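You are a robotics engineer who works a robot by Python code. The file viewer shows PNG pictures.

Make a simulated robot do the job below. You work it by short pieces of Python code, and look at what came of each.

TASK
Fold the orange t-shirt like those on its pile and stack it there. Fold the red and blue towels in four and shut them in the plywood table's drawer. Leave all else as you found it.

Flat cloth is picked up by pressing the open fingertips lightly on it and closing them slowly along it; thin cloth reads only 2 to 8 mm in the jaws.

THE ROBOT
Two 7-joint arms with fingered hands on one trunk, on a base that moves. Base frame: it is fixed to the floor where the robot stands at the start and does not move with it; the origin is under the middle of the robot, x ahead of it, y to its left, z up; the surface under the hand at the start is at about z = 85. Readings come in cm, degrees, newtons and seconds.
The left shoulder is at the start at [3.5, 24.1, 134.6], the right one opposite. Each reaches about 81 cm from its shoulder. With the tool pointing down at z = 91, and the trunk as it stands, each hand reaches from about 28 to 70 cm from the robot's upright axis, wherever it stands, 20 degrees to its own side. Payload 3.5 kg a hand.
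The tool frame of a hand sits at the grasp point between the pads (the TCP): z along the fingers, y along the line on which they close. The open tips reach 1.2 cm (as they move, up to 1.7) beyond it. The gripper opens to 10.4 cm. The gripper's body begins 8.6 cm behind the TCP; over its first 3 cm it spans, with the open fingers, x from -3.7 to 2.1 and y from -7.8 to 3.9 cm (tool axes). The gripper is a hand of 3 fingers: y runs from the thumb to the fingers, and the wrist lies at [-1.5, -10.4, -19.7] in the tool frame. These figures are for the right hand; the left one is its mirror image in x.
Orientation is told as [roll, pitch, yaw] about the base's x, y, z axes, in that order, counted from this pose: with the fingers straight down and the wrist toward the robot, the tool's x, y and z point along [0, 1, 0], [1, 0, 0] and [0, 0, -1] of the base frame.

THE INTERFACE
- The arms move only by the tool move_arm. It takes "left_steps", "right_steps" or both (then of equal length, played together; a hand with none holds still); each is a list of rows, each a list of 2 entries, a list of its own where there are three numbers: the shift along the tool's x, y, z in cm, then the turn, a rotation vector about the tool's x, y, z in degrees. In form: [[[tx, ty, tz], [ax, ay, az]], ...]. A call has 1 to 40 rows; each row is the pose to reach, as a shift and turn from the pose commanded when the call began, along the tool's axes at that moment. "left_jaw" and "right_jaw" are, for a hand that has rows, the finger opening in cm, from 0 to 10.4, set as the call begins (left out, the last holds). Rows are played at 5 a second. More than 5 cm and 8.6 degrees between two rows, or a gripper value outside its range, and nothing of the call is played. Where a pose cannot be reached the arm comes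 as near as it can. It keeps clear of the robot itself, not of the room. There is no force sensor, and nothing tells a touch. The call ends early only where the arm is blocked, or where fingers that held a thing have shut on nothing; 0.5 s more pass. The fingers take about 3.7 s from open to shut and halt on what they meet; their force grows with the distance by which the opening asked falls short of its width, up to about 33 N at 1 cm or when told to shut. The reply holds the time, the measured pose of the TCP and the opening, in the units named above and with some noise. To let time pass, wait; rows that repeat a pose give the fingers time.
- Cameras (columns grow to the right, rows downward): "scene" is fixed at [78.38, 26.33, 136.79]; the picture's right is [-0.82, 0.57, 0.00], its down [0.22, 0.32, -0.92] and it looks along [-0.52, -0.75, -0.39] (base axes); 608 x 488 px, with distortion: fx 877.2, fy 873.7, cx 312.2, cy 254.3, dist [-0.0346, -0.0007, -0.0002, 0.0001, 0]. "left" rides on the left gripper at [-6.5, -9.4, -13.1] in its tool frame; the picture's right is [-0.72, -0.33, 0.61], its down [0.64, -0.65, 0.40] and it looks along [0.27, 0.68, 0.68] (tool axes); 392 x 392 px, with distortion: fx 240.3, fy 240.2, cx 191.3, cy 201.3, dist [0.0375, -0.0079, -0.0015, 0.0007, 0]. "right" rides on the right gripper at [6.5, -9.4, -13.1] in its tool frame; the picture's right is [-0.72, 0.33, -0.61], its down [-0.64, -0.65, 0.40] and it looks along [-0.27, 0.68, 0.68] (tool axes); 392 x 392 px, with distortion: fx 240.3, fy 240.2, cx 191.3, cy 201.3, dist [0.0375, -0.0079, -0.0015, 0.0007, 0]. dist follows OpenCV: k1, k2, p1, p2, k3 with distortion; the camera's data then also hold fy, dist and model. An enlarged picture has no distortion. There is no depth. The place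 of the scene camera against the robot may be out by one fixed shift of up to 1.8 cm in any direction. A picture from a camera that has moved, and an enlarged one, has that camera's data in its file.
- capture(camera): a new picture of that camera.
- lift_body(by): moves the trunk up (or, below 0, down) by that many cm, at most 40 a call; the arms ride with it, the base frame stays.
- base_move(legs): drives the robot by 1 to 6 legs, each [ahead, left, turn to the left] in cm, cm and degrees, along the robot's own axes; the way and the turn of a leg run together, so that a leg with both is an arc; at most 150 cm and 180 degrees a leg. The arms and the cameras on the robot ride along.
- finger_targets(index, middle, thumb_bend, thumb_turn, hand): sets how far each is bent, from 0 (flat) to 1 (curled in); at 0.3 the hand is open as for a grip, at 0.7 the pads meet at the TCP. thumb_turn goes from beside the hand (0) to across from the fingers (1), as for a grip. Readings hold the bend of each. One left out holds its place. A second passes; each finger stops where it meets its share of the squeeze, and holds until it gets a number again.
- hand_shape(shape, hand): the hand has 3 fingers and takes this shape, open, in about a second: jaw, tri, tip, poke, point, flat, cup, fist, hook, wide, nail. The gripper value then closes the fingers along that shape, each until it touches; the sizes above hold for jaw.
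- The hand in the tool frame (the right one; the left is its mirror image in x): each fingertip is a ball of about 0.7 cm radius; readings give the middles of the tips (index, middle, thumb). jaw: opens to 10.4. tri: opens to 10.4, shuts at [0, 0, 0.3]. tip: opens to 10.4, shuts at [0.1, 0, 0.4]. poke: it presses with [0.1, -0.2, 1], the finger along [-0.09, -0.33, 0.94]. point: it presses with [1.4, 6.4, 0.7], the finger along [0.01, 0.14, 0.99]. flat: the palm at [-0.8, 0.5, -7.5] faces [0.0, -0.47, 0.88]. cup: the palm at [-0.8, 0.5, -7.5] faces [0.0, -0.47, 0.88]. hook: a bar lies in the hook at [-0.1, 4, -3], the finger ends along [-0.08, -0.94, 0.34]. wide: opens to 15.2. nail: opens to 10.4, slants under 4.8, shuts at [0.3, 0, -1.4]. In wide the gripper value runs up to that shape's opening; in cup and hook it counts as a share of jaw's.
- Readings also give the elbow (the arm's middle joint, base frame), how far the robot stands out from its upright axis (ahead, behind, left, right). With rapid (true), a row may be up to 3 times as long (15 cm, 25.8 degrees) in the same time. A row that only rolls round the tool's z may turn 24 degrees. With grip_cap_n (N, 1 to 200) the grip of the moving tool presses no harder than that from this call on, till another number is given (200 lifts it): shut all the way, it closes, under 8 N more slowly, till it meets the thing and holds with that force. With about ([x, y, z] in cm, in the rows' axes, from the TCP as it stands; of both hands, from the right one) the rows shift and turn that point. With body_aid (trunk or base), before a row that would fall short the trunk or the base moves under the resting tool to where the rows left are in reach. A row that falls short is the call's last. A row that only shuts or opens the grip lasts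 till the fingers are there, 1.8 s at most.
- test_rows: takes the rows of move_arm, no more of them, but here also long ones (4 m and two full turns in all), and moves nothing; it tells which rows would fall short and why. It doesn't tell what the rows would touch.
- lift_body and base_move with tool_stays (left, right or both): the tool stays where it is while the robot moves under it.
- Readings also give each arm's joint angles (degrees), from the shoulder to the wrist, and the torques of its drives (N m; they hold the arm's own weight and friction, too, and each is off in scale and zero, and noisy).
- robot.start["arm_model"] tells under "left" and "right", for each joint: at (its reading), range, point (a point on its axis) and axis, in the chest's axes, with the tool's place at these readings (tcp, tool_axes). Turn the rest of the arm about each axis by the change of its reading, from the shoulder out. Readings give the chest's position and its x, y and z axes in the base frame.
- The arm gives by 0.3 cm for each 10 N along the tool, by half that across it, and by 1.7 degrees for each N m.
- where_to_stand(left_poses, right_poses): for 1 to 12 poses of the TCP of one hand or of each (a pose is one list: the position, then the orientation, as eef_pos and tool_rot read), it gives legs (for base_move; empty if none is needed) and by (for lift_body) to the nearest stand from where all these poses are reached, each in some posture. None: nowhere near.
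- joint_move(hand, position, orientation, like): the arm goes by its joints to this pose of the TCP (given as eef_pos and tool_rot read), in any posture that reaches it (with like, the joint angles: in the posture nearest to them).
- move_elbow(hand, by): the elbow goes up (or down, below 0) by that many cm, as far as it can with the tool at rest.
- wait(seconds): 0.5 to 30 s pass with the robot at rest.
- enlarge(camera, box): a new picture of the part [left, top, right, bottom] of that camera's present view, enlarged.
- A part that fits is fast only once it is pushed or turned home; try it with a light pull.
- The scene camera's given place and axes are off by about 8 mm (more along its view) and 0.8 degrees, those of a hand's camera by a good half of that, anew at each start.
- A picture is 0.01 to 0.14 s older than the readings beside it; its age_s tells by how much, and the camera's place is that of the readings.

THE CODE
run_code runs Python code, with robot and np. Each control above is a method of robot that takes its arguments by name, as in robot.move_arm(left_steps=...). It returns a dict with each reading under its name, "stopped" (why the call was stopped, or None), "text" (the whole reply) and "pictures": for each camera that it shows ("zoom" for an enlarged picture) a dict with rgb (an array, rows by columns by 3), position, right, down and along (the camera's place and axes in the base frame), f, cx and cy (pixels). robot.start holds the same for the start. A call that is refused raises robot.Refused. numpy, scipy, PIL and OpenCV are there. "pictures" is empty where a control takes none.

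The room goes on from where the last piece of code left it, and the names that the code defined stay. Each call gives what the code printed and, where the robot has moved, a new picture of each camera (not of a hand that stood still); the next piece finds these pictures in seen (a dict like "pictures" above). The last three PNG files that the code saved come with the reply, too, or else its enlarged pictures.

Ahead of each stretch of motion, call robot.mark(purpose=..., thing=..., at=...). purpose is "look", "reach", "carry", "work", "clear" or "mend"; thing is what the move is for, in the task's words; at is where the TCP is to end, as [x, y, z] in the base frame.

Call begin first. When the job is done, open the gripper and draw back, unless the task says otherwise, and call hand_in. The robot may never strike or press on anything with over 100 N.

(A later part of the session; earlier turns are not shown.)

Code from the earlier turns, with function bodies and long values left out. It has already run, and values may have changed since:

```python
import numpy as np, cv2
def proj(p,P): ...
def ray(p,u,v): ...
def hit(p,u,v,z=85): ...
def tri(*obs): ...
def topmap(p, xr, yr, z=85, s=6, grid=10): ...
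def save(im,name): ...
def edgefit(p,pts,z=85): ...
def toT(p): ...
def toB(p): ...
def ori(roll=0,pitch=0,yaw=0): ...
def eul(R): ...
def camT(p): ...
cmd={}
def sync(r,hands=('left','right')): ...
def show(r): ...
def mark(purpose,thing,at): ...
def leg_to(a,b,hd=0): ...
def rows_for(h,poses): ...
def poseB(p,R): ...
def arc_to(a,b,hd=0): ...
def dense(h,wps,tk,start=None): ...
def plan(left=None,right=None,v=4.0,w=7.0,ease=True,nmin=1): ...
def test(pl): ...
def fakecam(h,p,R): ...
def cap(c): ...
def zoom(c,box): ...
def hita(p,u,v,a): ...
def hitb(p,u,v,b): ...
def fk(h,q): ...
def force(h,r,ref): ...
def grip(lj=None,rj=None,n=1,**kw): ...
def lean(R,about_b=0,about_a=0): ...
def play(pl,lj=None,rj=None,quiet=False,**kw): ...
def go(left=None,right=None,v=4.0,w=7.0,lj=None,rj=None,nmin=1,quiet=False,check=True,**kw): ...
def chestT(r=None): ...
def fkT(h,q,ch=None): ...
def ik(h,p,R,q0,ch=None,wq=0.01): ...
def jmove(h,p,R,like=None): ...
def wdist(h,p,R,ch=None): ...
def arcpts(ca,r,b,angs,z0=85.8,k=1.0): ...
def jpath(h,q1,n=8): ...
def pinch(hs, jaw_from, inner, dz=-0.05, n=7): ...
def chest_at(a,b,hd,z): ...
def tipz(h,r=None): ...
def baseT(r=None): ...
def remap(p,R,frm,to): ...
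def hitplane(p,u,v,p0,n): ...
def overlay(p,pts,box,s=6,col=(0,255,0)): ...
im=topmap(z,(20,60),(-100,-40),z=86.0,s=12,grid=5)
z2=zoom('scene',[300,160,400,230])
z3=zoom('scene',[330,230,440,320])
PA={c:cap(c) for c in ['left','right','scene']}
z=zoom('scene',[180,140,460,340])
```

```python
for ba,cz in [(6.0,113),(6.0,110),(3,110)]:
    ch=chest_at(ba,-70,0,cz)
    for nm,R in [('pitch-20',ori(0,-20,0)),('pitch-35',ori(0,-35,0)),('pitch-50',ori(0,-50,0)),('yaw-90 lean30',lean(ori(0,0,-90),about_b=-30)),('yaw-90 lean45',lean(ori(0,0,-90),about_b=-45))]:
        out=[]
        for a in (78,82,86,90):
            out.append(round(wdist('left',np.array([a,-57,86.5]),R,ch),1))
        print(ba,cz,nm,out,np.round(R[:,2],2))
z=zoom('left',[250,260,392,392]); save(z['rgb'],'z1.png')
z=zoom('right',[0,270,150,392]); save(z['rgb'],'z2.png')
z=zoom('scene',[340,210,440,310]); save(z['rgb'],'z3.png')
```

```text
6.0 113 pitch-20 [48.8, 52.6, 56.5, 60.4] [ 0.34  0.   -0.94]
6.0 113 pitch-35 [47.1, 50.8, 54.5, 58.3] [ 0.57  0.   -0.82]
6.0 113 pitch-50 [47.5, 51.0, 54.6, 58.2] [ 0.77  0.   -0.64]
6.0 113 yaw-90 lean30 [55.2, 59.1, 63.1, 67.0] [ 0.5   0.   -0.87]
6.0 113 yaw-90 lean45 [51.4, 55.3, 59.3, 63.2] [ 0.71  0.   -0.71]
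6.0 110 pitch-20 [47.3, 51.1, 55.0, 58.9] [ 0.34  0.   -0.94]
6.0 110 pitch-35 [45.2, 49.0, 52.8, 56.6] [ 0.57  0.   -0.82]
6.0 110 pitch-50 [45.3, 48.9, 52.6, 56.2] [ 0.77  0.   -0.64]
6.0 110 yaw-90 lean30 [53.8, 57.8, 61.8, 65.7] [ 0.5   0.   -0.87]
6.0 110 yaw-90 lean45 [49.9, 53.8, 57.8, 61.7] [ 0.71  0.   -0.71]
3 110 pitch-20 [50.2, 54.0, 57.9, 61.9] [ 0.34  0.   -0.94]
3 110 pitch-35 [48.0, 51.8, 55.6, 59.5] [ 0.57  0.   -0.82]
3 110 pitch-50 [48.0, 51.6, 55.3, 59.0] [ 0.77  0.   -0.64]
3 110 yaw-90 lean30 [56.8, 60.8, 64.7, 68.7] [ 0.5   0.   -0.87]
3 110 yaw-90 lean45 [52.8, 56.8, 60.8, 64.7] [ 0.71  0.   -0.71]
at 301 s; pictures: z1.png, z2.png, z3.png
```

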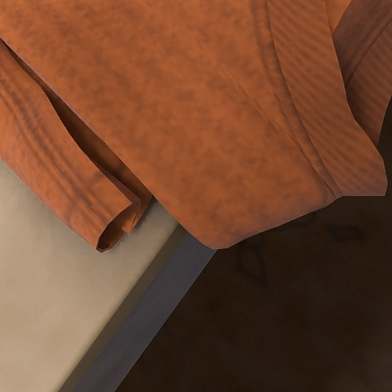

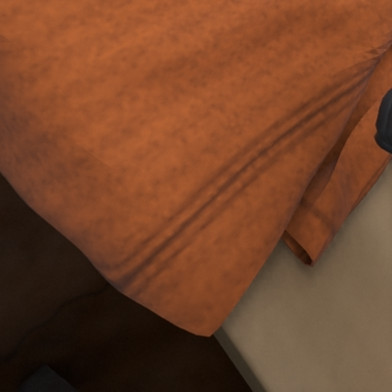

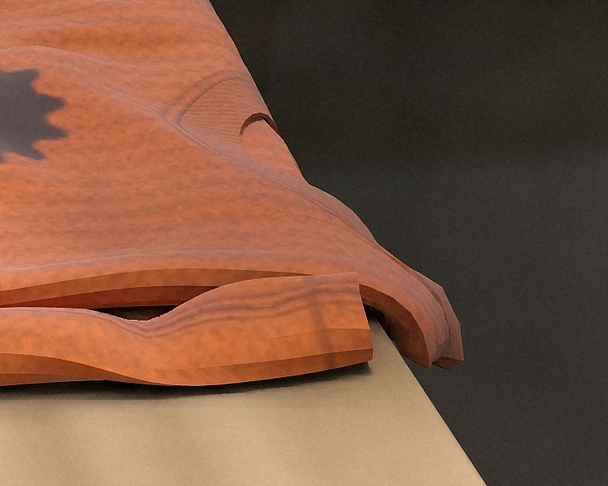

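```python
mark('mend','orange t-shirt',(42,-62,87.3))
r=robot.base_move(legs=[[11,0,0]]); sync(r)
r0=go(left=[(np.array([42,-61,94.]),ori(0,0,-80)),(np.array([42,-62,89.5]),ori(0,0,-90))],right=[(np.array([42,-81,94.]),ori(0,0,3)),(np.array([42,-80,89.5]),ori(0,0,0))],lj=6,rj=6,v=3.5)
r=go(left=[(np.array([42,-62,87.2]),None)],right=[(np.array([42,-80,87.2]),None)],v=1.0)
for h in ('left','right'): print(h, np.round(force(h,r,r0),1), tipz(h))
z=zoom('scene',[180,140,460,340]); save(z['rgb'],'z.png')
```

```text
left T [ 42.03 -62.01  89.48] rot [  0.   -0.1 -89.9] gap 5.8 elbow [ 29. -27. 108.] q [87.7, 43.2, -81.5, 109.5, 97.7, -59.2, -28.7]
right T [ 42.02 -79.99  89.48] rot [-0.2  0.1  0.3] gap 5.8 elbow [  32. -109.  112.] q [98.2, 35.7, -96.7, 132.1, 46.2, -90.3, 97.8]
t 305.0 base T [ -3.  -69.9] -0.1 chest [  4.  -70.  113.8] bow 10.9 travel [-23.2, 52.2] out [52.0, 24.0, 49.0, 46.0] stopped None
left T [ 42.08 -62.01  87.2 ] rot [ -0.   -0.1 -89.8] gap 5.8 elbow [ 29. -28. 107.] q [85.1, 42.9, -82.5, 108.7, 95.6, -57.3, -29.9]
right T [ 42.07 -80.    87.21] rot [-0.2  0.1  0.3] gap 5.8 elbow [  32. -109.  110.] q [95.2, 35.5, -98.7, 131.1, 42.0, -89.1, 98.3]
t 306.2 base T [ -3.  -69.9] -0.1 chest [  4.  -70.  113.8] bow 10.9 travel [-23.2, 52.2] out [52.0, 24.0, 49.0, 46.0] stopped None
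Traceback (most recent call last):
  File "code122", line 5, in <module>
    for h in ('left','right'): print(h, np.round(force(h,r,r0),1), tipz(h))
                                        ~~~~~~~~^^^^^^^^^^^^^^^^^
ValueError: setting an array element with a sequence. The requested array has an inhomogeneous shape after 1 dimensions. The detected shape was (2,) + inhomogeneous part.
at 307 s; pictures: scene, right, left
```

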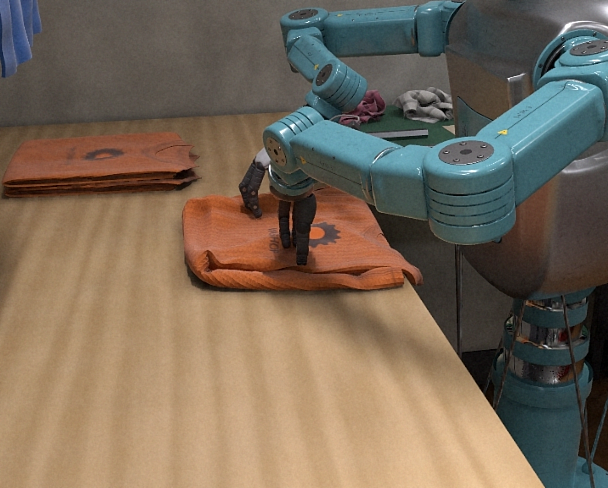

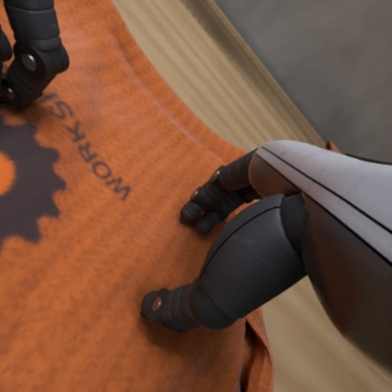

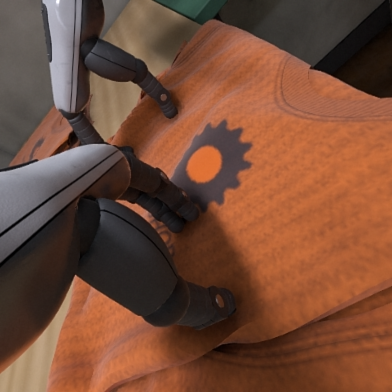

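```python
for h in ('left','right'): print(h, force(h,r,r0), tipz(h))
RREF=r0
```

```text
left (array([ 2.2, -0.4, -0.9]), array([-0.37, -0.07, -0.08,  0.98,  0.06, -0.08, -0.04])) [[41.51, -65.6, 86.77], [43.27, -65.72, 86.78], [42.06, -58.35, 86.95]]
right (array([ 1.6, -1. , -0.7]), array([ 0.  , -0.9 , -0.11,  0.69,  0.01, -0.08,  0.06])) [[45.56, -79.33, 86.87], [45.75, -81.06, 86.83], [38.23, -80.03, 86.9]]
at 307 s; pictures: none, as the robot has not moved
```

```python
r=go(left=[(np.array([42,-62,86.7]),None)],right=[(np.array([42,-80,86.7]),None)],v=1.0)
for h in ('left','right'): print(h, force(h,r,r0), tipz(h))
```

```text
left T [ 42.07 -62.03  86.81] rot [ -0.   -0.2 -89.8] gap 5.83 elbow [ 29. -28. 107.] q [84.6, 42.9, -82.6, 108.5, 95.2, -56.9, -30.2]
right T [ 42.07 -80.02  86.74] rot [-0.2  0.   0.3] gap 5.8 elbow [  32. -109.  110.] q [94.6, 35.5, -99.1, 130.8, 41.1, -88.9, 98.4]
t 311.0 base T [ -3.  -69.9] -0.1 chest [  4.  -70.  113.8] bow 10.9 travel [-23.2, 52.2] out [52.0, 24.0, 49.0, 46.0] stopped None
left (array([ 1.7, -0.1,  1.8]), array([-1.46,  0.02, -0.66,  0.53,  0.01, -0.29, -0.14])) [[41.39, -65.71, 86.39], [43.26, -65.75, 86.39], [41.99, -58.26, 86.48]]
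right (array([ 2. , -1.1, -0.4]), array([-0.17, -1.  , -0.27,  0.76,  0.27,  0.02,  0.07])) [[45.56, -79.35, 86.41], [45.75, -81.08, 86.36], [38.23, -80.05, 86.42]]
at 311 s; pictures: scene, right, left
```

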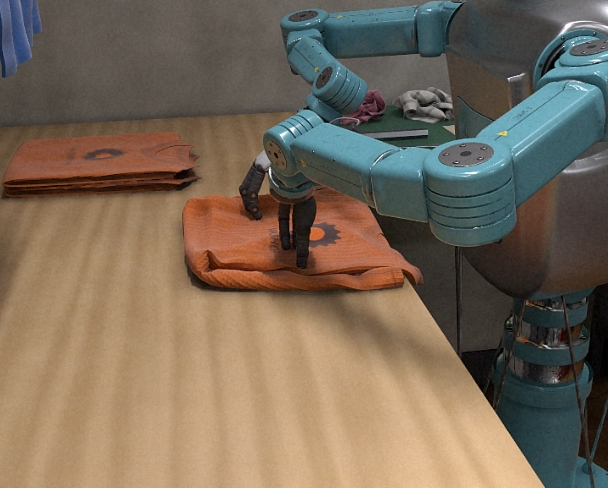

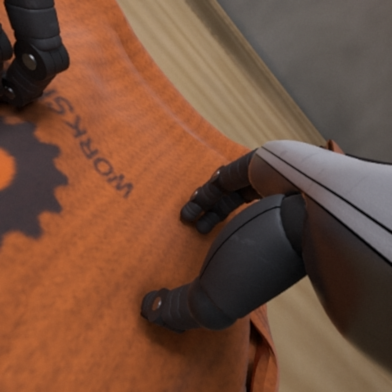

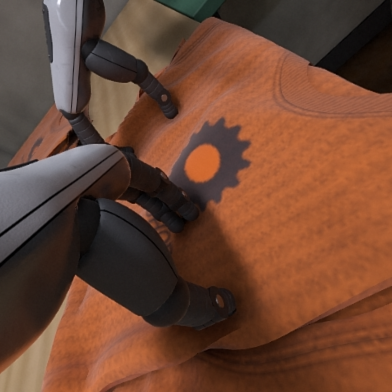

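```python
def pairpath(cs,angs,half,zl,zr,yl0,yr0):
    L=[];R=[]
    for c,t in zip(cs,angs):
        d=np.array([-np.sin(np.radians(t)),np.cos(np.radians(t))])
        L.append((np.array([*(np.array(c)+half*d),zl]),ori(0,0,yl0+t)))
        R.append((np.array([*(np.array(c)-half*d),zr]),ori(0,0,yr0+t)))
    return L,R
mark('mend','orange t-shirt',(40,-70,86.6))
L,R=pairpath([(42.3,-71),(45.5,-71),(48,-70.8),(49,-70.5)],[0,4,16,32],9,86.62,86.42,-90,0)
r=go(left=L,right=R,v=1.2,w=4)
for h in ('left','right'): print(h, force(h,r,r0)[0])
z=zoom('scene',[160,140,460,340]); save(z['rgb'],'z.png')
```

```text
left T [ 44.32 -62.86  86.76] rot [  0.2  -0.4 -58. ] gap 3.56 elbow [ 29. -27. 107.] q [85.0, 43.2, -85.2, 116.5, 65.7, -53.9, 18.6]
right T [ 53.87 -78.14  86.64] rot [-0.1 -0.1 32. ] gap 5.98 elbow [  32. -109.  112.] q [98.3, 34.6, -100.2, 100.5, 59.3, -50.2, 46.3]
t 314.3 base T [ -3.  -69.9] -0.1 chest [  3.9 -69.9 113.9] bow 10.8 travel [-23.2, 52.2] out [64.0, 24.0, 49.0, 46.0] stopped None
left [ 4.  -1.5  2. ]
right [-1.2 -1.  -0.4]
at 315 s; pictures: scene, right, left, z.png
```

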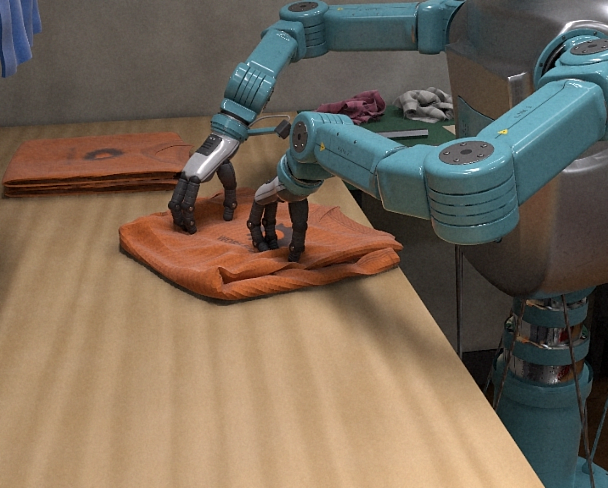

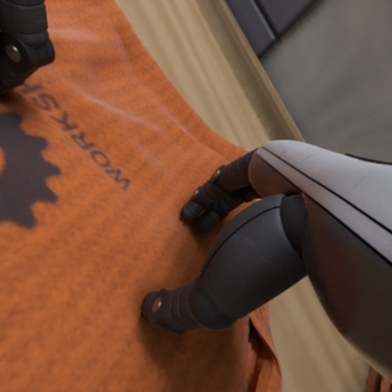

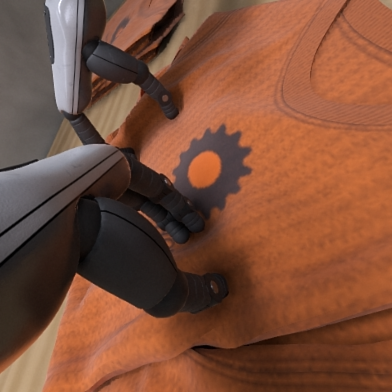

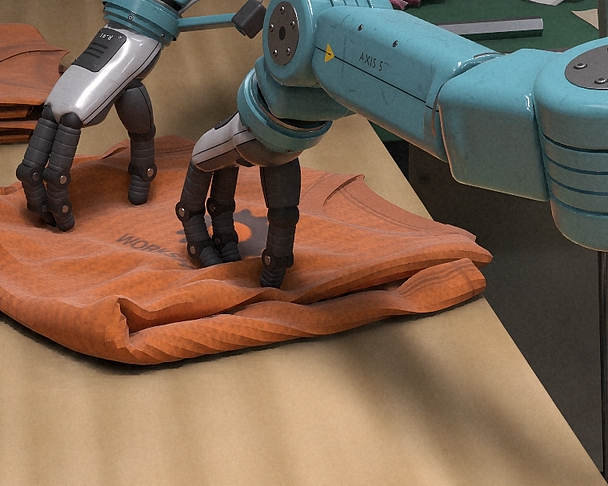

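```python
L,R=pairpath([(49,-70.3),(49,-70.2),(49,-70),(49,-70)],[47,62,77,92],9,86.75,86.55,-90,0)
r=go(left=L,right=R,v=1.5,w=5)
z=zoom('scene',[100,140,440,340]); save(z['rgb'],'z.png')
save(topmap(z,(20,80),(-105,-40),z=86.3,s=10,grid=5),'t.png')
```

```text
left T [ 40.01 -70.31  86.78] rot [-0.2  0.1  2. ] gap 3.5 elbow [ 34. -42. 103.] q [80.2, 13.5, -86.2, 120.6, 35.0, -107.4, 98.4]
right T [ 57.96 -69.67  86.62] rot [ 0.2 -0.2 92. ] gap 3.25 elbow [ 36. -94. 108.] q [91.1, 5.7, -83.5, 42.1, 112.4, -67.3, -63.7]
t 317.8 base T [ -3.  -69.9] -0.1 chest [  4.  -70.  113.8] bow 10.9 travel [-23.2, 52.2] out [68.0, 24.0, 34.0, 31.0] stopped None
at 318 s; pictures: scene, right, left, z.png, t.png
```

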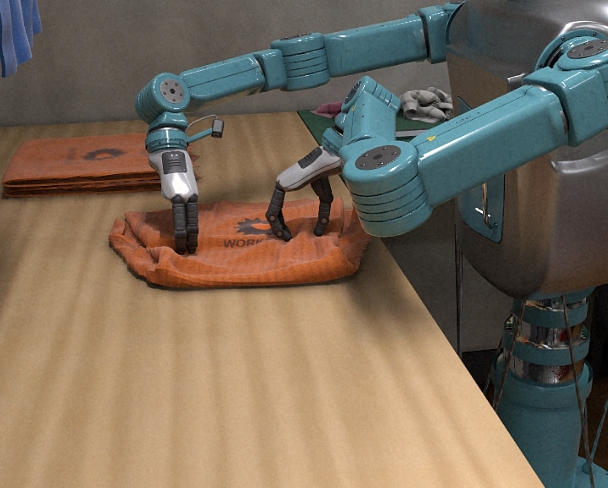

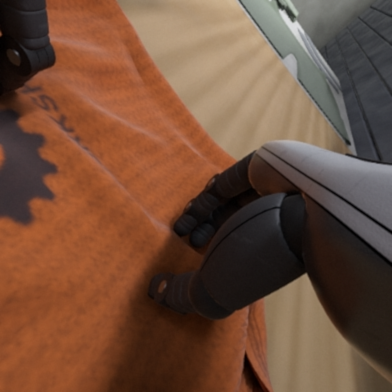

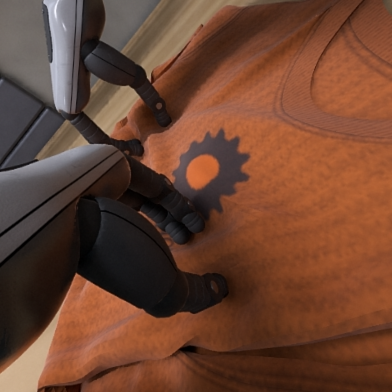

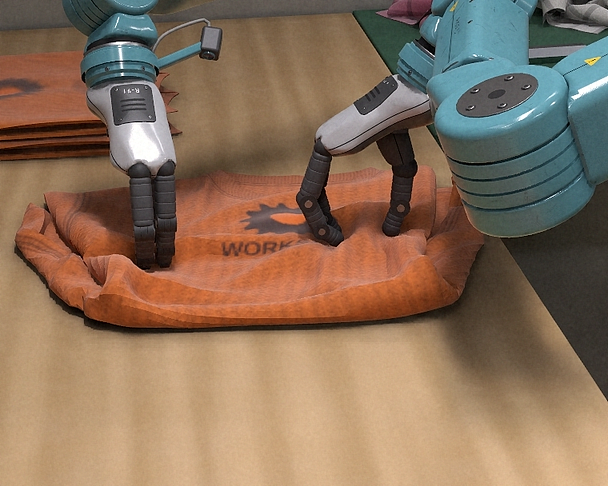

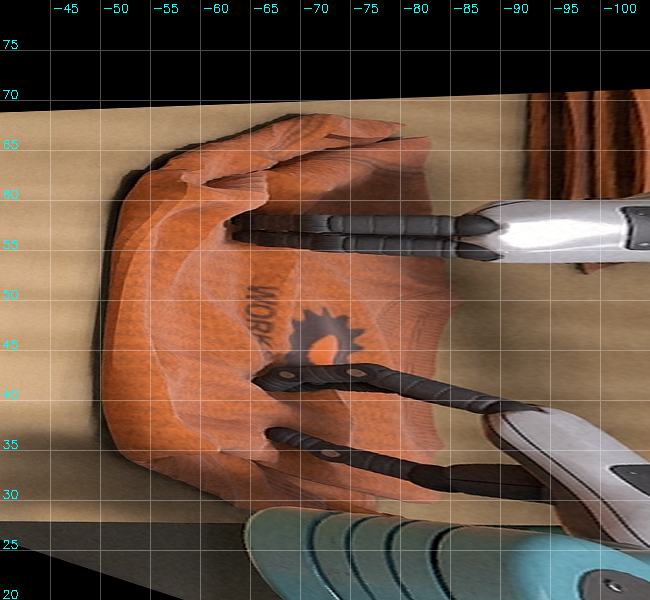

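```python
mark('reach','orange t-shirt',(32,-85,96))
r=go(left=[(np.array([40,-70.3,90.5]),None),(np.array([33,-82,97.]),ori(0,0,-35))],right=[(np.array([58,-69.7,90.5]),None),(np.array([63,-86,97.]),ori(0,0,20))],lj=4,rj=4,v=3.5)
PB={c:cap(c) for c in ['left','right','scene']}
save(topmap(PB['left'],(22,77),(-100,-45),z=86.0,s=11,grid=5),'tl.png')
save(topmap(PB['right'],(22,77),(-100,-45),z=86.0,s=11,grid=5),'tr.png')
z=zoom('scene',[90,140,410,340]); save(z['rgb'],'z.png')
```

```text
left T [ 33.01 -81.97  96.98] rot [  0.2  -0.2 -35.1] gap 3.88 elbow [ 36. -49. 113.] q [99.5, -0.8, -82.7, 118.0, 55.2, -92.2, 80.7]
right T [ 63.09 -86.07  97.03] rot [-0.1  0.3 19.7] gap 3.69 elbow [  32. -109.  118.] q [113.0, 33.7, -103.4, 80.0, 82.7, -52.8, 31.7]
t 321.2 base T [ -3.  -69.8] -0.1 chest [  4.  -69.9 113.8] bow 10.8 travel [-23.2, 52.2] out [72.0, 24.0, 29.0, 46.0] stopped None
at 321 s; pictures: scene, right, left, tl.png, tr.png, z.png
```

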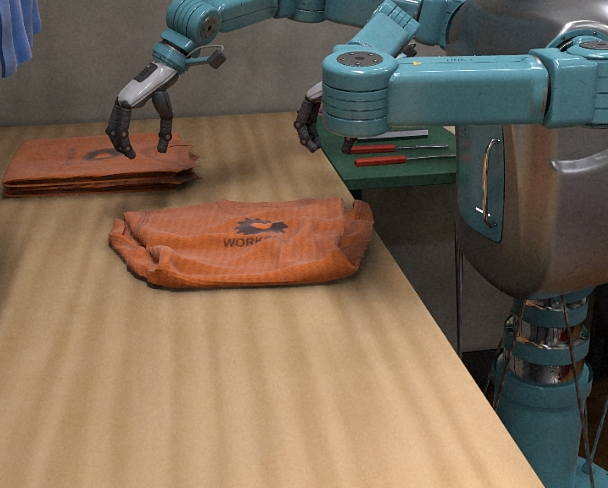

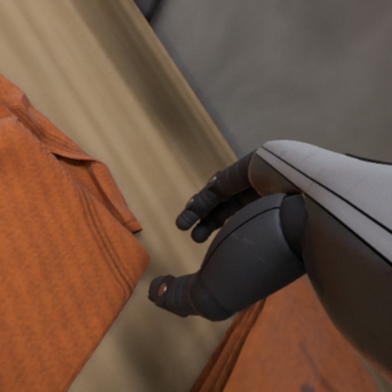

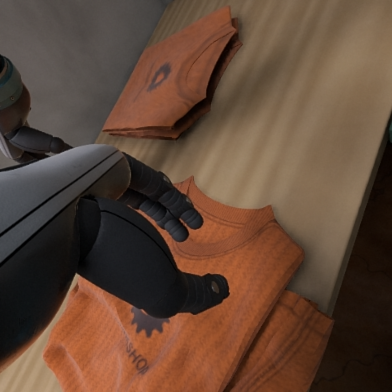

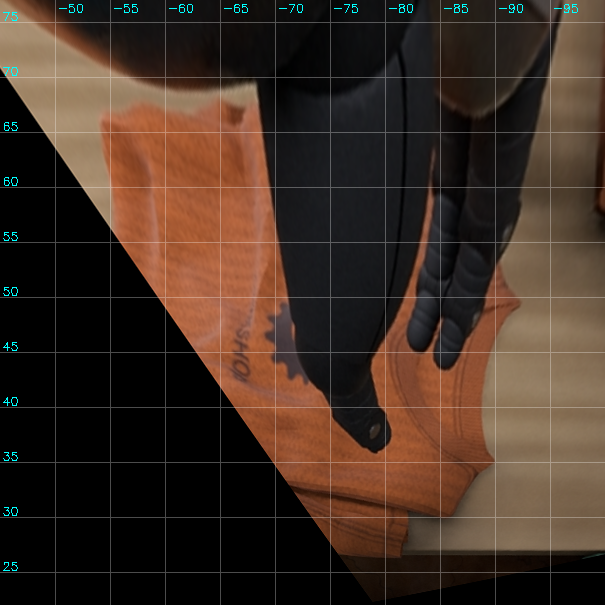

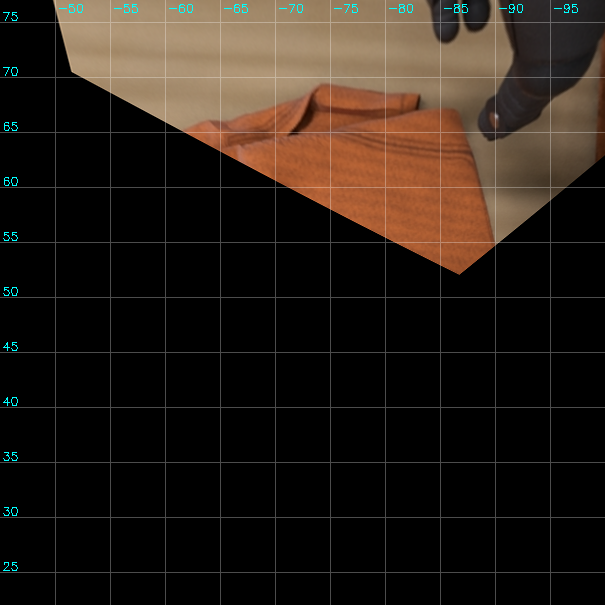

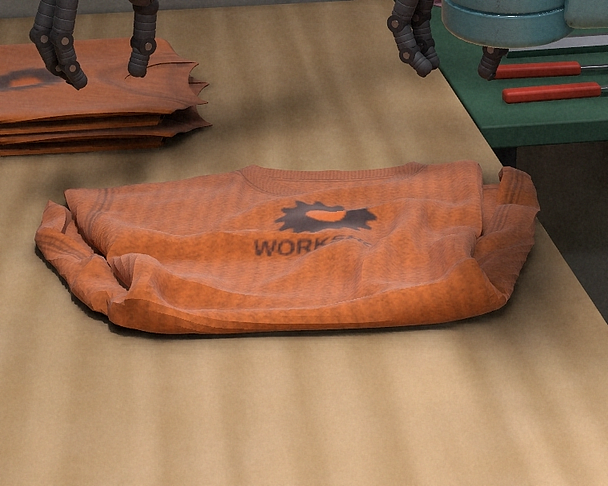

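```python
import dis,io,contextlib
s=io.StringIO()
with contextlib.redirect_stdout(s): dis.dis(pinch)
print(' | '.join(' '.join(l.split()[-2:]) for l in s.getvalue().splitlines() if l.strip())[:2500])
```

```text
RESUME 0 | BUILD_MAP 0 | 5 (pl) | 0 (hs) | GET_ITER | (to L6) | 6 (h) | 0 (cmd) | 6 (h) | BINARY_SUBSCR | UNPACK_SEQUENCE 2 | (p, R) | 8 (R) | 0 (None) | 0 (None) | BUILD_SLICE 2 | 1 (1) | BUILD_TUPLE 2 | BINARY_SUBSCR | + NULL|self) | CALL 0 | 9 (d) | 2 (0) | 9 (d) | 3 (2) | STORE_SUBSCR | (inner, h) | BINARY_SUBSCR | 9 (d) | 5 (*) | 1 (jaw_from) | 5 (*) | 3 (2) | 11 (/) | 4 (np) | + NULL|self) | 2 (0) | 2 (0) | 3 (dz) | BUILD_LIST 3 | CALL 1 | 0 (+) | 9 (d) | + NULL) | 4 (n) | CALL 1 | GET_ITER | 10 (i) | SWAP 2 | BUILD_LIST 0 | SWAP 2 | GET_ITER | (to L4) | (i, p) | 9 (d) | + NULL) | 1 (1) | 10 (i) | 1 (1) | 0 (+) | 4 (5) | 11 (/) | CALL 2 | 5 (*) | 0 (+) | 8 (R) | BUILD_TUPLE 2 | LIST_APPEND 2 | (to L3) | L4: END_FOR | POP_TOP | SWAP 2 | 10 (i) | (pl, h) | STORE_SUBSCR | (to L1) | L6: END_FOR | POP_TOP | + NULL) | 5 (pl) | 5 ('left') | 0 (hs) | CONTAINS_OP 0 | (to L7) | 2 (0) | (to L8) | 0 (None) | 6 ('right') | 0 (hs) | CONTAINS_OP 0 | (to L9) | 2 (0) | CALL 3 | RETURN_VALUE | 0 (None) | CALL 3 | RETURN_VALUE | SWAP 2 | POP_TOP | SWAP 2 | 10 (i) | RERAISE 0 | ExceptionTable: | L10 [3]
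at 321 s; pictures: none, as the robot has not moved
```

```python
mark('reach','orange t-shirt',(31.5,-85.3,86.3))
r0=go(left=[(np.array([31.3,-85.2,89.5]),ori(0,0,-20))],right=[(np.array([65.4,-86,89.5]),ori(0,0,3))],lj=3.4,rj=3.4,v=3,quiet=True)
r=go(left=[(np.array([31.3,-85.2,86.27]),None)],right=[(np.array([65.4,-86,86.27]),None)],v=1.2,quiet=True)
for h in ('left','right'): print(h, force(h,r,r0)[0], tipz(h))
r=pinch(['left','right'],2.4,{'left':1,'right':-1})
mark('mend','orange t-shirt',(33,-80,93))
pL=cmd['left'][0]; pR=cmd['right'][0]
r=go(left=[(pL+[0,0.5,2],None),(pL+[0.3,5,7],None)],right=[(pR+[0,0.5,2],None),(pR+[0.3,5,7],None)],v=2)
for h in ('left','right'): print(h, r[h+'_fingertips'])
z=zoom('scene',[90,100,410,340]); save(z['rgb'],'z.png')
```

```text
left [1.5 2.  2.9] [[33.4, -86.65, 85.94], [34.07, -85.02, 85.96], [29.01, -84.34, 85.98]]
right [-0.4 -0.3  2.2] [[67.91, -85.22, 85.99], [67.9, -86.98, 85.9], [62.87, -86.18, 86.01]]
left T [ 32.5  -85.57  86.38] rot [  0.2   0.  -20.2] gap 0.0 elbow [ 33. -55. 104.] q [82.5, -11.3, -93.0, 106.2, 35.7, -98.8, 92.0]
right T [ 64.29 -86.06  86.35] rot [-0.1 -0.2  3.2] gap 0.0 elbow [  34. -106.  114.] q [103.7, 28.1, -109.6, 77.2, 63.0, -49.6, 61.2]
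t 325.8 base T [ -3.  -69.9] -0.1 chest [  3.9 -69.9 113.9] bow 10.8 travel [-23.2, 52.2] out [72.0, 24.0, 30.0, 43.0] stopped None
left T [ 32.76 -80.62  93.2 ] rot [  0.2   0.1 -20.2] gap 0.0 elbow [ 36. -51. 112.] q [98.0, -3.3, -89.4, 118.8, 51.4, -98.9, 98.3]
right T [ 64.56 -81.12  93.2 ] rot [-0.2 -0.1  3.2] gap 0.0 elbow [  35. -103.  117.] q [109.5, 22.0, -105.7, 75.2, 69.1, -57.8, 59.8]
t 328.1 base T [ -3.  -69.9] -0.1 chest [  4.  -70.  113.9] bow 10.8 travel [-23.2, 52.2] out [72.0, 24.0, 30.0, 40.0] stopped None
left [[-0.58, 0.31, 0.48], [1.09, 0.39, 0.39], [0.15, -1.02, 0.38]]
right [[0.71, 0.34, 0.38], [-1.07, 0.26, 0.41], [0.01, -1.09, 0.39]]
at 329 s; pictures: scene, right, left, z.png
```

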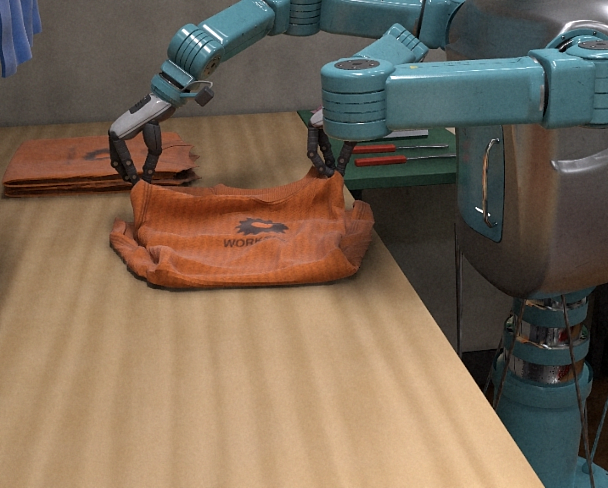

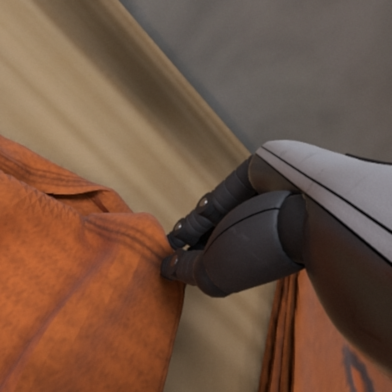

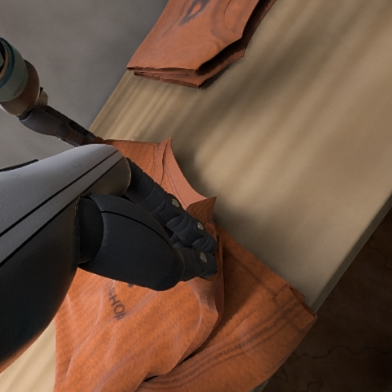

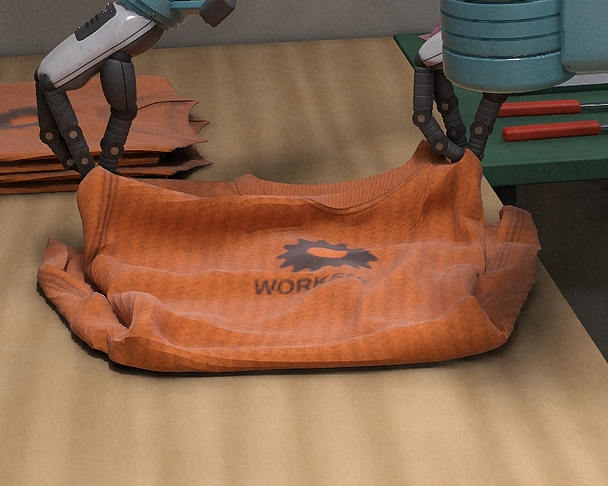

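```python
mark('mend','orange t-shirt',(35,-17,88.5))
r=go(left=[(np.array([33.5,-64,108.5]),ori(0,-8,-30))],right=[(np.array([65.3,-64,108.5]),ori(0,-12,12))],v=3.5,quiet=True)
r=robot.base_move(legs=[arc_to(0,-42,20)],tool_stays='both'); sync(r); show(r)
z=zoom('scene',[60,20,420,340]); save(z['rgb'],'z.png')
```

```text
left T [ 33.58 -64.12 108.47] rot [  0.   -8.  -30.1] gap 0.0 elbow [ 34. -31. 122.] q [116.0, 14.0, -70.1, 132.9, 71.8, -92.9, 83.8]
right T [ 65.37 -64.12 108.46] rot [  0.1 -11.7  11.9] gap 0.0 elbow [ 37. -93. 124.] q [124.0, 22.9, -100.9, 84.2, 69.4, -63.4, 62.7]
t 333.6 base T [ -1.3 -62.5] 5.1 chest [  5.7 -62.1 113.8] bow 10.9 travel [-23.2, 52.3] out [70.0, 24.0, 36.0, 40.0] stopped None
at 334 s; pictures: scene, right, left, z.png
```

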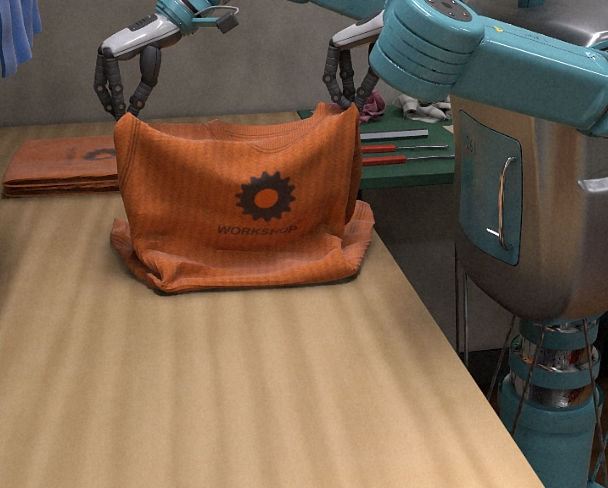

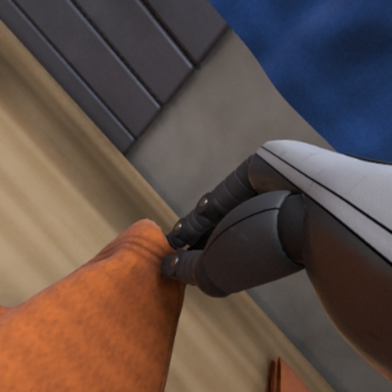

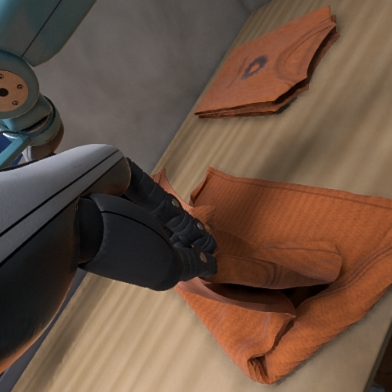

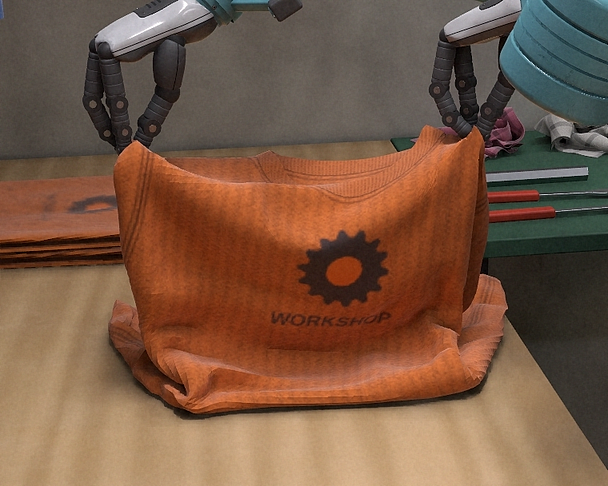

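```python
print(r['text'][:700])
print(robot.start['arm_model']['left'].keys() if hasattr(robot.start['arm_model']['left'],'keys') else '')
am=robot.start['arm_model']['left']
print([j['range'] for j in am['joints']] if 'joints' in am else am)
```

```text
clock: 333.6
left_eef_pos: [4.22, -72.26, 108.47]
left_tool_rot: [0.0, -8.0, -54.4]
left_finger_gap: 0.0
left_shape: jaw
left_bend: [0.7, 0.71, 0.7, 1.0]
left_fingertips: [[-0.58, 0.31, 0.48], [1.09, 0.39, 0.39], [0.15, -1.02, 0.38]]
left_joint angles: [116.0, 14.0, -70.1, 132.9, 71.8, -92.9, 83.8]
left_joint torques: [9.81, 2.78, 5.14, 0.87, -0.78, 0.02, -0.07]
left_elbow: [18.0, -41.8, 122.1]
right_eef_pos: [33.19, -85.34, 108.46]
right_tool_rot: [0.1, -11.7, -12.4]
right_finger_gap: 0.0
right_shape: jaw
right_bend: [0.69, 0.71, 0.69, 1.0]
right_fingertips: [[0.71, 0.34, 0.38], [-1.07, 0.26, 0.41], [-0.09, -1.13, 0.46]]
right_joint angles: [124.0, 22.9, -100.9, 84.2, 69.4, -63.4, 62.7]
rig
dict_keys(['at', 'range', 'point', 'axis', 'slides', 'tcp', 'tool_axes'])
{'at': [83.44, 10.3, -79.49, 100.72, 45.48, -97.62, 82.89], 'range': [[-66.0, 170.0], [-23.0, 147.0], [-147.0, 147.0], [2.0, 144.0], [-164.0, 164.0], [-115.0, 115.0], [-172.0, 172.0]], 'point': [[2.0, 17.35, 0.0], [2.0, 24.05, 0.0], [10.84, 25.67, -1.02], [32.04, 26.66, -2.93], [35.0, 17.89, -1.56], [35.19, -0.73, 1.83], [38.68, -0.73, -2.42]], 'axis': [[0.0, -1.0, 0.0], [0.1142, 0.0, 0.9935], [-0.9774, -0.1788, 0.1124], [-0.0799, -0.1795, -0.9805], [-0.0102, 0.9837, -0.1793], [-0.7667, -0.1228, -0.6302], [-0.6349, -0.0006, 0.7726]], 'slides': [False, False, False, False, False, False, False], 'tcp': [46.46, -2.23, -17.43], 'tool_axes': [[0.0004, 1.0, 0.001], [0.9991, -0.0004, 0.0421], [0.0421, 0.001, -0.9991]]}
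at 334 s; pictures: none, as the robot has not moved
```

```python
print(r['text'][700:]); print([k for k in r.keys()])
```

```text
ht_joint torques: [13.79, -0.49, 5.79, -2.2, -0.6, 0.39, 0.04]
right_elbow: [-4.0, -99.7, 124.2]
trunk travel left (down, up): [-23.2, 52.3]
robot x, y, heading: [-26.88, -56.43, -19.2]
stands out: [70.0, 24.0, 36.0, 40.0]
chest position: [-20.32, -58.96, 113.76]
chest axes: [[0.9282, -0.3207, -0.1886], [0.3266, 0.9452, 0.0001], [0.1783, -0.0617, 0.9821]]
cut short: leg 1
['stopped', 'text', 'clock', 'left_eef_pos', 'left_tool_rot', 'left_finger_gap', 'left_shape', 'left_bend', 'left_fingertips', 'left_joint angles', 'left_joint torques', 'left_elbow', 'right_eef_pos', 'right_tool_rot', 'right_finger_gap', 'right_shape', 'right_bend', 'right_fingertips', 'right_joint angles', 'right_joint torques', 'right_elbow', 'trunk travel left (down, up)', 'robot x, y, heading', 'stands out', 'chest position', 'chest axes', 'cut short', 'pictures']
at 334 s; pictures: none, as the robot has not moved
```

```python
a0,b0,h0=baseT()
t=np.radians(h0)
r=robot.base_move(legs=[[33*np.sin(t),33*np.cos(t),0]]); sync(r); show(r)
z=zoom('scene',[40,40,440,400]); save(z['rgb'],'z.png')
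```

```text
left T [ 33.46 -30.83 108.46] rot [ -0.1  -8.1 -30. ] gap 0.0 elbow [ 33.   2. 122.] q [115.9, 14.1, -70.1, 133.0, 71.8, -92.9, 83.8]
right T [ 65.24 -30.77 108.44] rot [ -0.1 -11.7  12.1] gap 0.0 elbow [ 37. -59. 124.] q [124.0, 22.8, -100.9, 84.1, 69.3, -63.4, 62.7]
t 336.2 base T [ -1.3 -29.5] 5.1 chest [  5.6 -28.9 113.8] bow 10.9 travel [-23.2, 52.3] out [70.0, 24.0, 36.0, 40.0] stopped None
at 337 s; pictures: scene, right, left, z.png
```

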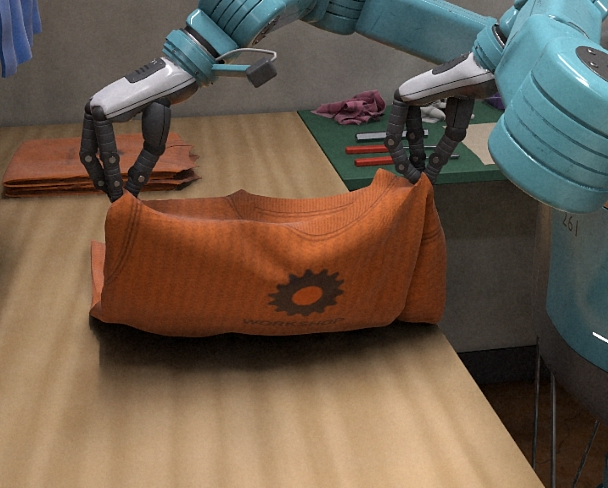

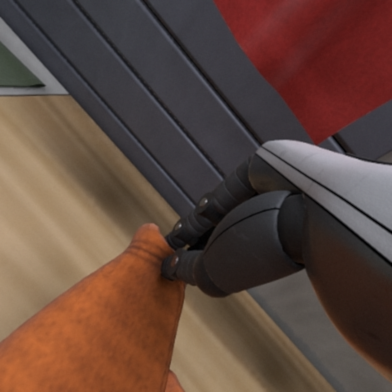

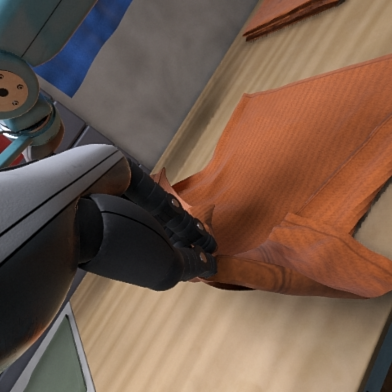

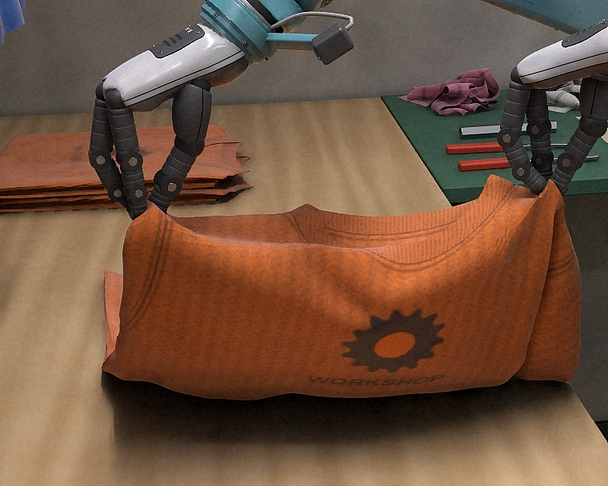

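```python
r=go(left=[(np.array([35,-21,97.5]),ori(0,-4,-22)),(np.array([36,-15,90.]),ori(0,0,-15)),(np.array([36.5,-13,88.2]),ori(0,0,-15))],
     right=[(np.array([66.8,-21,97.5]),ori(0,-15,22)),(np.array([67.8,-15,90.]),ori(0,-18,30)),(np.array([68.3,-13,88.2]),ori(0,-18,32))],v=3,quiet=True)
mark('clear','orange t-shirt',(36,-20,105))
r=grip(lj=3.5,rj=3.5,n=2)
r=go(left=[(np.array([36.5,-12,93.]),None),(np.array([38,-20,105.]),ori(0,0,-65))],right=[(np.array([68,-12,93.]),None),(np.array([48,-58,105.]),ori(0,0,45))],v=4.5)
PC={c:cap(c) for c in ['left','right','scene']}
save(topmap(PC['left'],(20,90),(-90,0),z=85.6,s=9,grid=5),'tl.png')
save(topmap(PC['right'],(20,90),(-90,0),z=85.6,s=9,grid=5),'tr.png')
save(topmap(PC['scene'],(20,90),(-90,0),z=85.6,s=9,grid=5),'ts.png')
```

```text
Traceback (most recent call last):
  File "code134", line 1, in <module>
    r=go(left=[(np.array([35,-21,97.5]),ori(0,-4,-22)),(np.array([36,-15,90.]),ori(0,0,-15)),(np.array([36.5,-13,88.2]),ori(0,0,-15))],
  File "code33", line 22, in go
    if not t.startswith('every'): raise RuntimeError(t)
                                  ^^^^^^^^^^^^^^^^^^^^^
RuntimeError: left hand would fall short: row 5, 6, 7, 8, 9, 10, 11 (row 5: joint 4 at its end (1 is at the shoulder); short by 1.9 cm and 1.0 degrees; the last pose is in reach with the trunk moved by 5.0 cm; with body_aid the robot looks for a place from which the rows are in reach)
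left fingertips at the last pose, as now bent (base frame): [[27.7, -27.6, 87.8], [28.9, -26.4, 87.8], [27.1, -26.3, 87.8]]
right fingertips at the last pose, as now bent (base frame): [[57.2, -39.3, 87.9], [57.4, -41.1, 87.9], [55.9, -40.3, 87.6]]
at 339 s; pictures: scene
```

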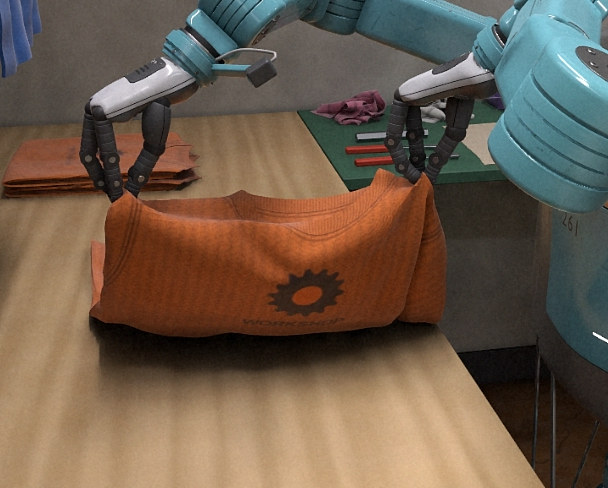

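```python
r=go(left=[(np.array([35,-21,97.5]),ori(0,8,-20)),(np.array([36,-15,90.]),ori(0,14,-12)),(np.array([36.5,-13,88.2]),ori(0,14,-10))],
     right=[(np.array([66.8,-21,97.5]),ori(0,-15,22)),(np.array([67.8,-15,90.]),ori(0,-18,30)),(np.array([68.3,-13,88.2]),ori(0,-18,32))],v=3,quiet=True)
mark('clear','orange t-shirt',(42,-22,106))
r=grip(lj=3.5,rj=3.5,n=2)
r=go(left=[(np.array([36.5,-12,93.]),None),(np.array([42,-22,106.]),ori(0,10,-55))],right=[(np.array([68,-12,93.]),None),(np.array([50,-58,106.]),ori(0,5,45))],v=4.5)
PC={c:cap(c) for c in ['left','right','scene']}
save(topmap(PC['left'],(20,90),(-90,0),z=85.6,s=9,grid=5),'tl.png')
save(topmap(PC['right'],(20,90),(-90,0),z=85.6,s=9,grid=5),'tr.png')
save(topmap(PC['scene'],(20,90),(-90,0),z=85.6,s=9,grid=5),'ts.png')
```

```text
left T [ 36.44 -13.13  88.2 ] rot [ 0.2 14.  -9.9] gap 3.6 elbow [ 26.  17. 110.] q [91.5, 45.7, -88.6, 136.3, 59.5, -85.5, 75.8]
right T [ 68.33 -13.09  88.23] rot [  0.1 -18.1  31.8] gap 3.63 elbow [ 39. -44. 110.] q [96.1, -5.8, -105.5, 46.9, 53.1, -31.3, 55.0]
t 342.7 base T [ -1.3 -29.5] 5.1 chest [  5.6 -29.  113.8] bow 10.8 travel [-23.2, 52.3] out [76.0, 24.0, 50.0, 30.0] stopped None
left T [ 41.99 -22.14 105.98] rot [ -0.   10.2 -55.2] gap 3.47 elbow [ 32.  10. 118.] q [108.0, 28.3, -71.7, 109.2, 93.3, -83.5, 22.6]
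right T [ 49.98 -58.19 105.94] rot [ 0.1  4.6 44.7] gap 3.63 elbow [ 23. -80. 116.] q [111.3, 73.9, -77.6, 106.2, 102.4, -78.4, -4.7]
t 346.2 base T [ -1.3 -29.5] 5.2 chest [  5.6 -29.  113.9] bow 10.8 travel [-23.2, 52.3] out [54.0, 24.0, 42.0, 59.0] stopped None
at 346 s; pictures: scene, right, left, tl.png, tr.png, ts.png
```

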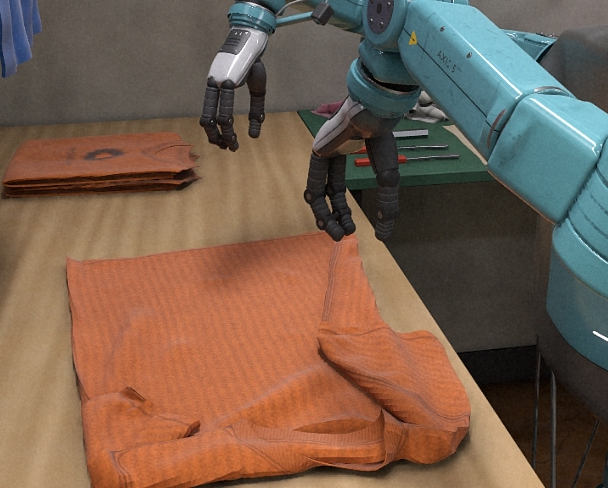

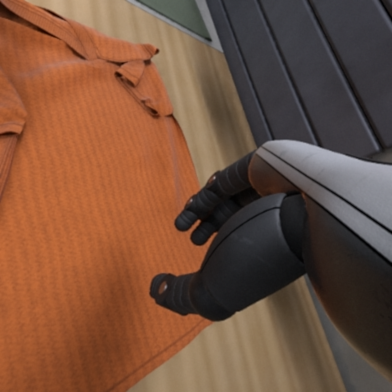

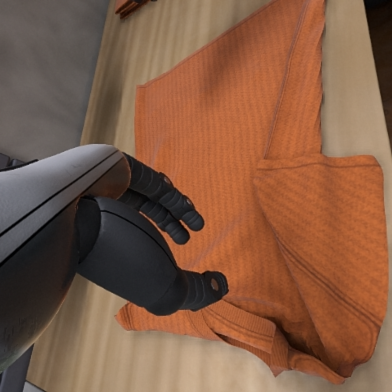

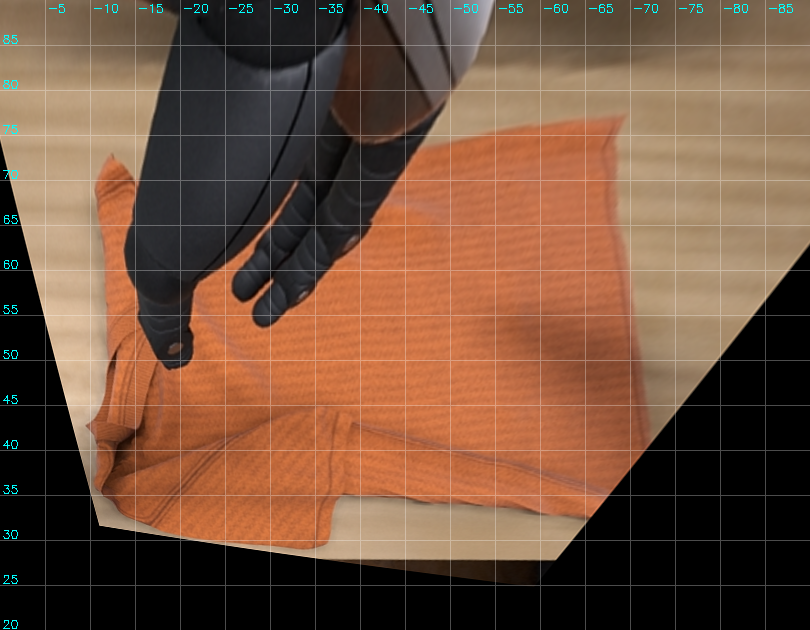

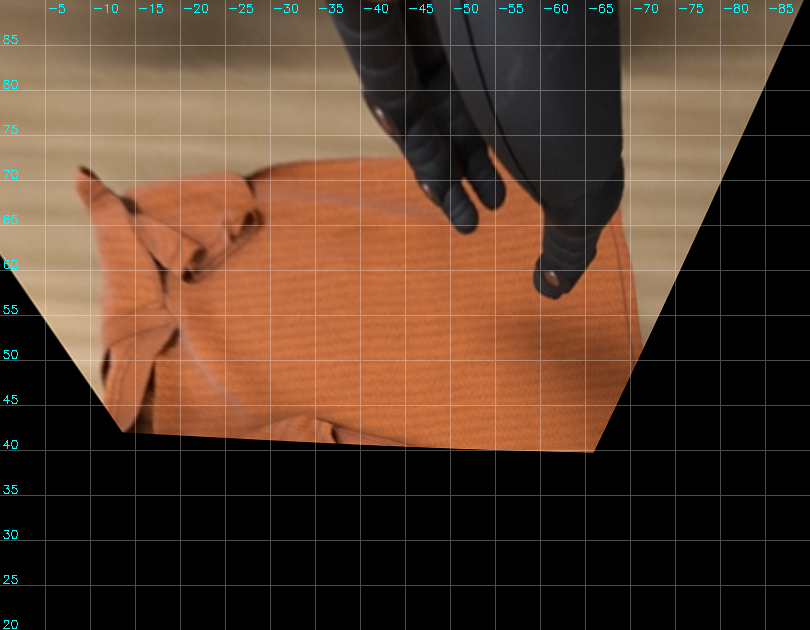

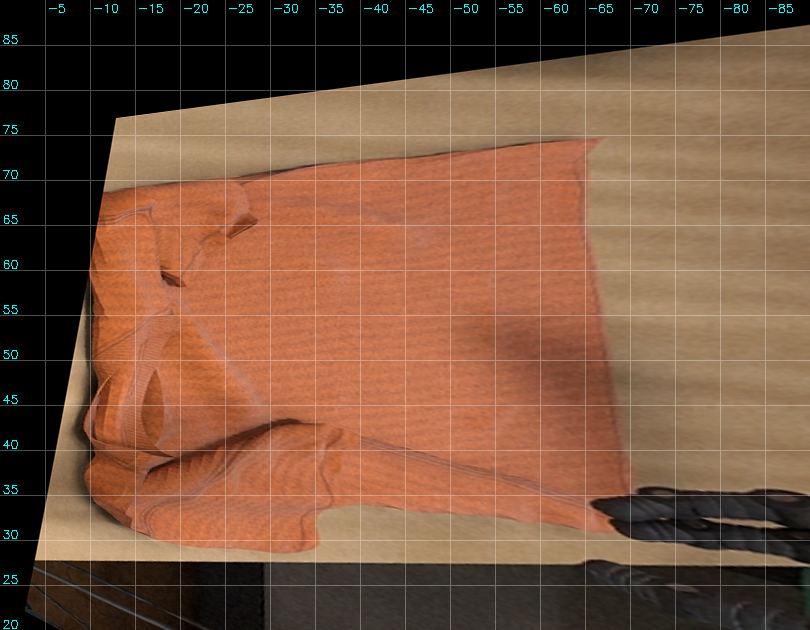

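```python
z=zoom('scene',[60,330,300,488]); save(z['rgb'],'z1.png')
z=zoom('scene',[270,300,490,488]); save(z['rgb'],'z2.png')
z=zoom('left',[192,140,392,392]); save(z['rgb'],'z3.png')
```

```text
at 346 s; pictures: z1.png, z2.png, z3.png
```

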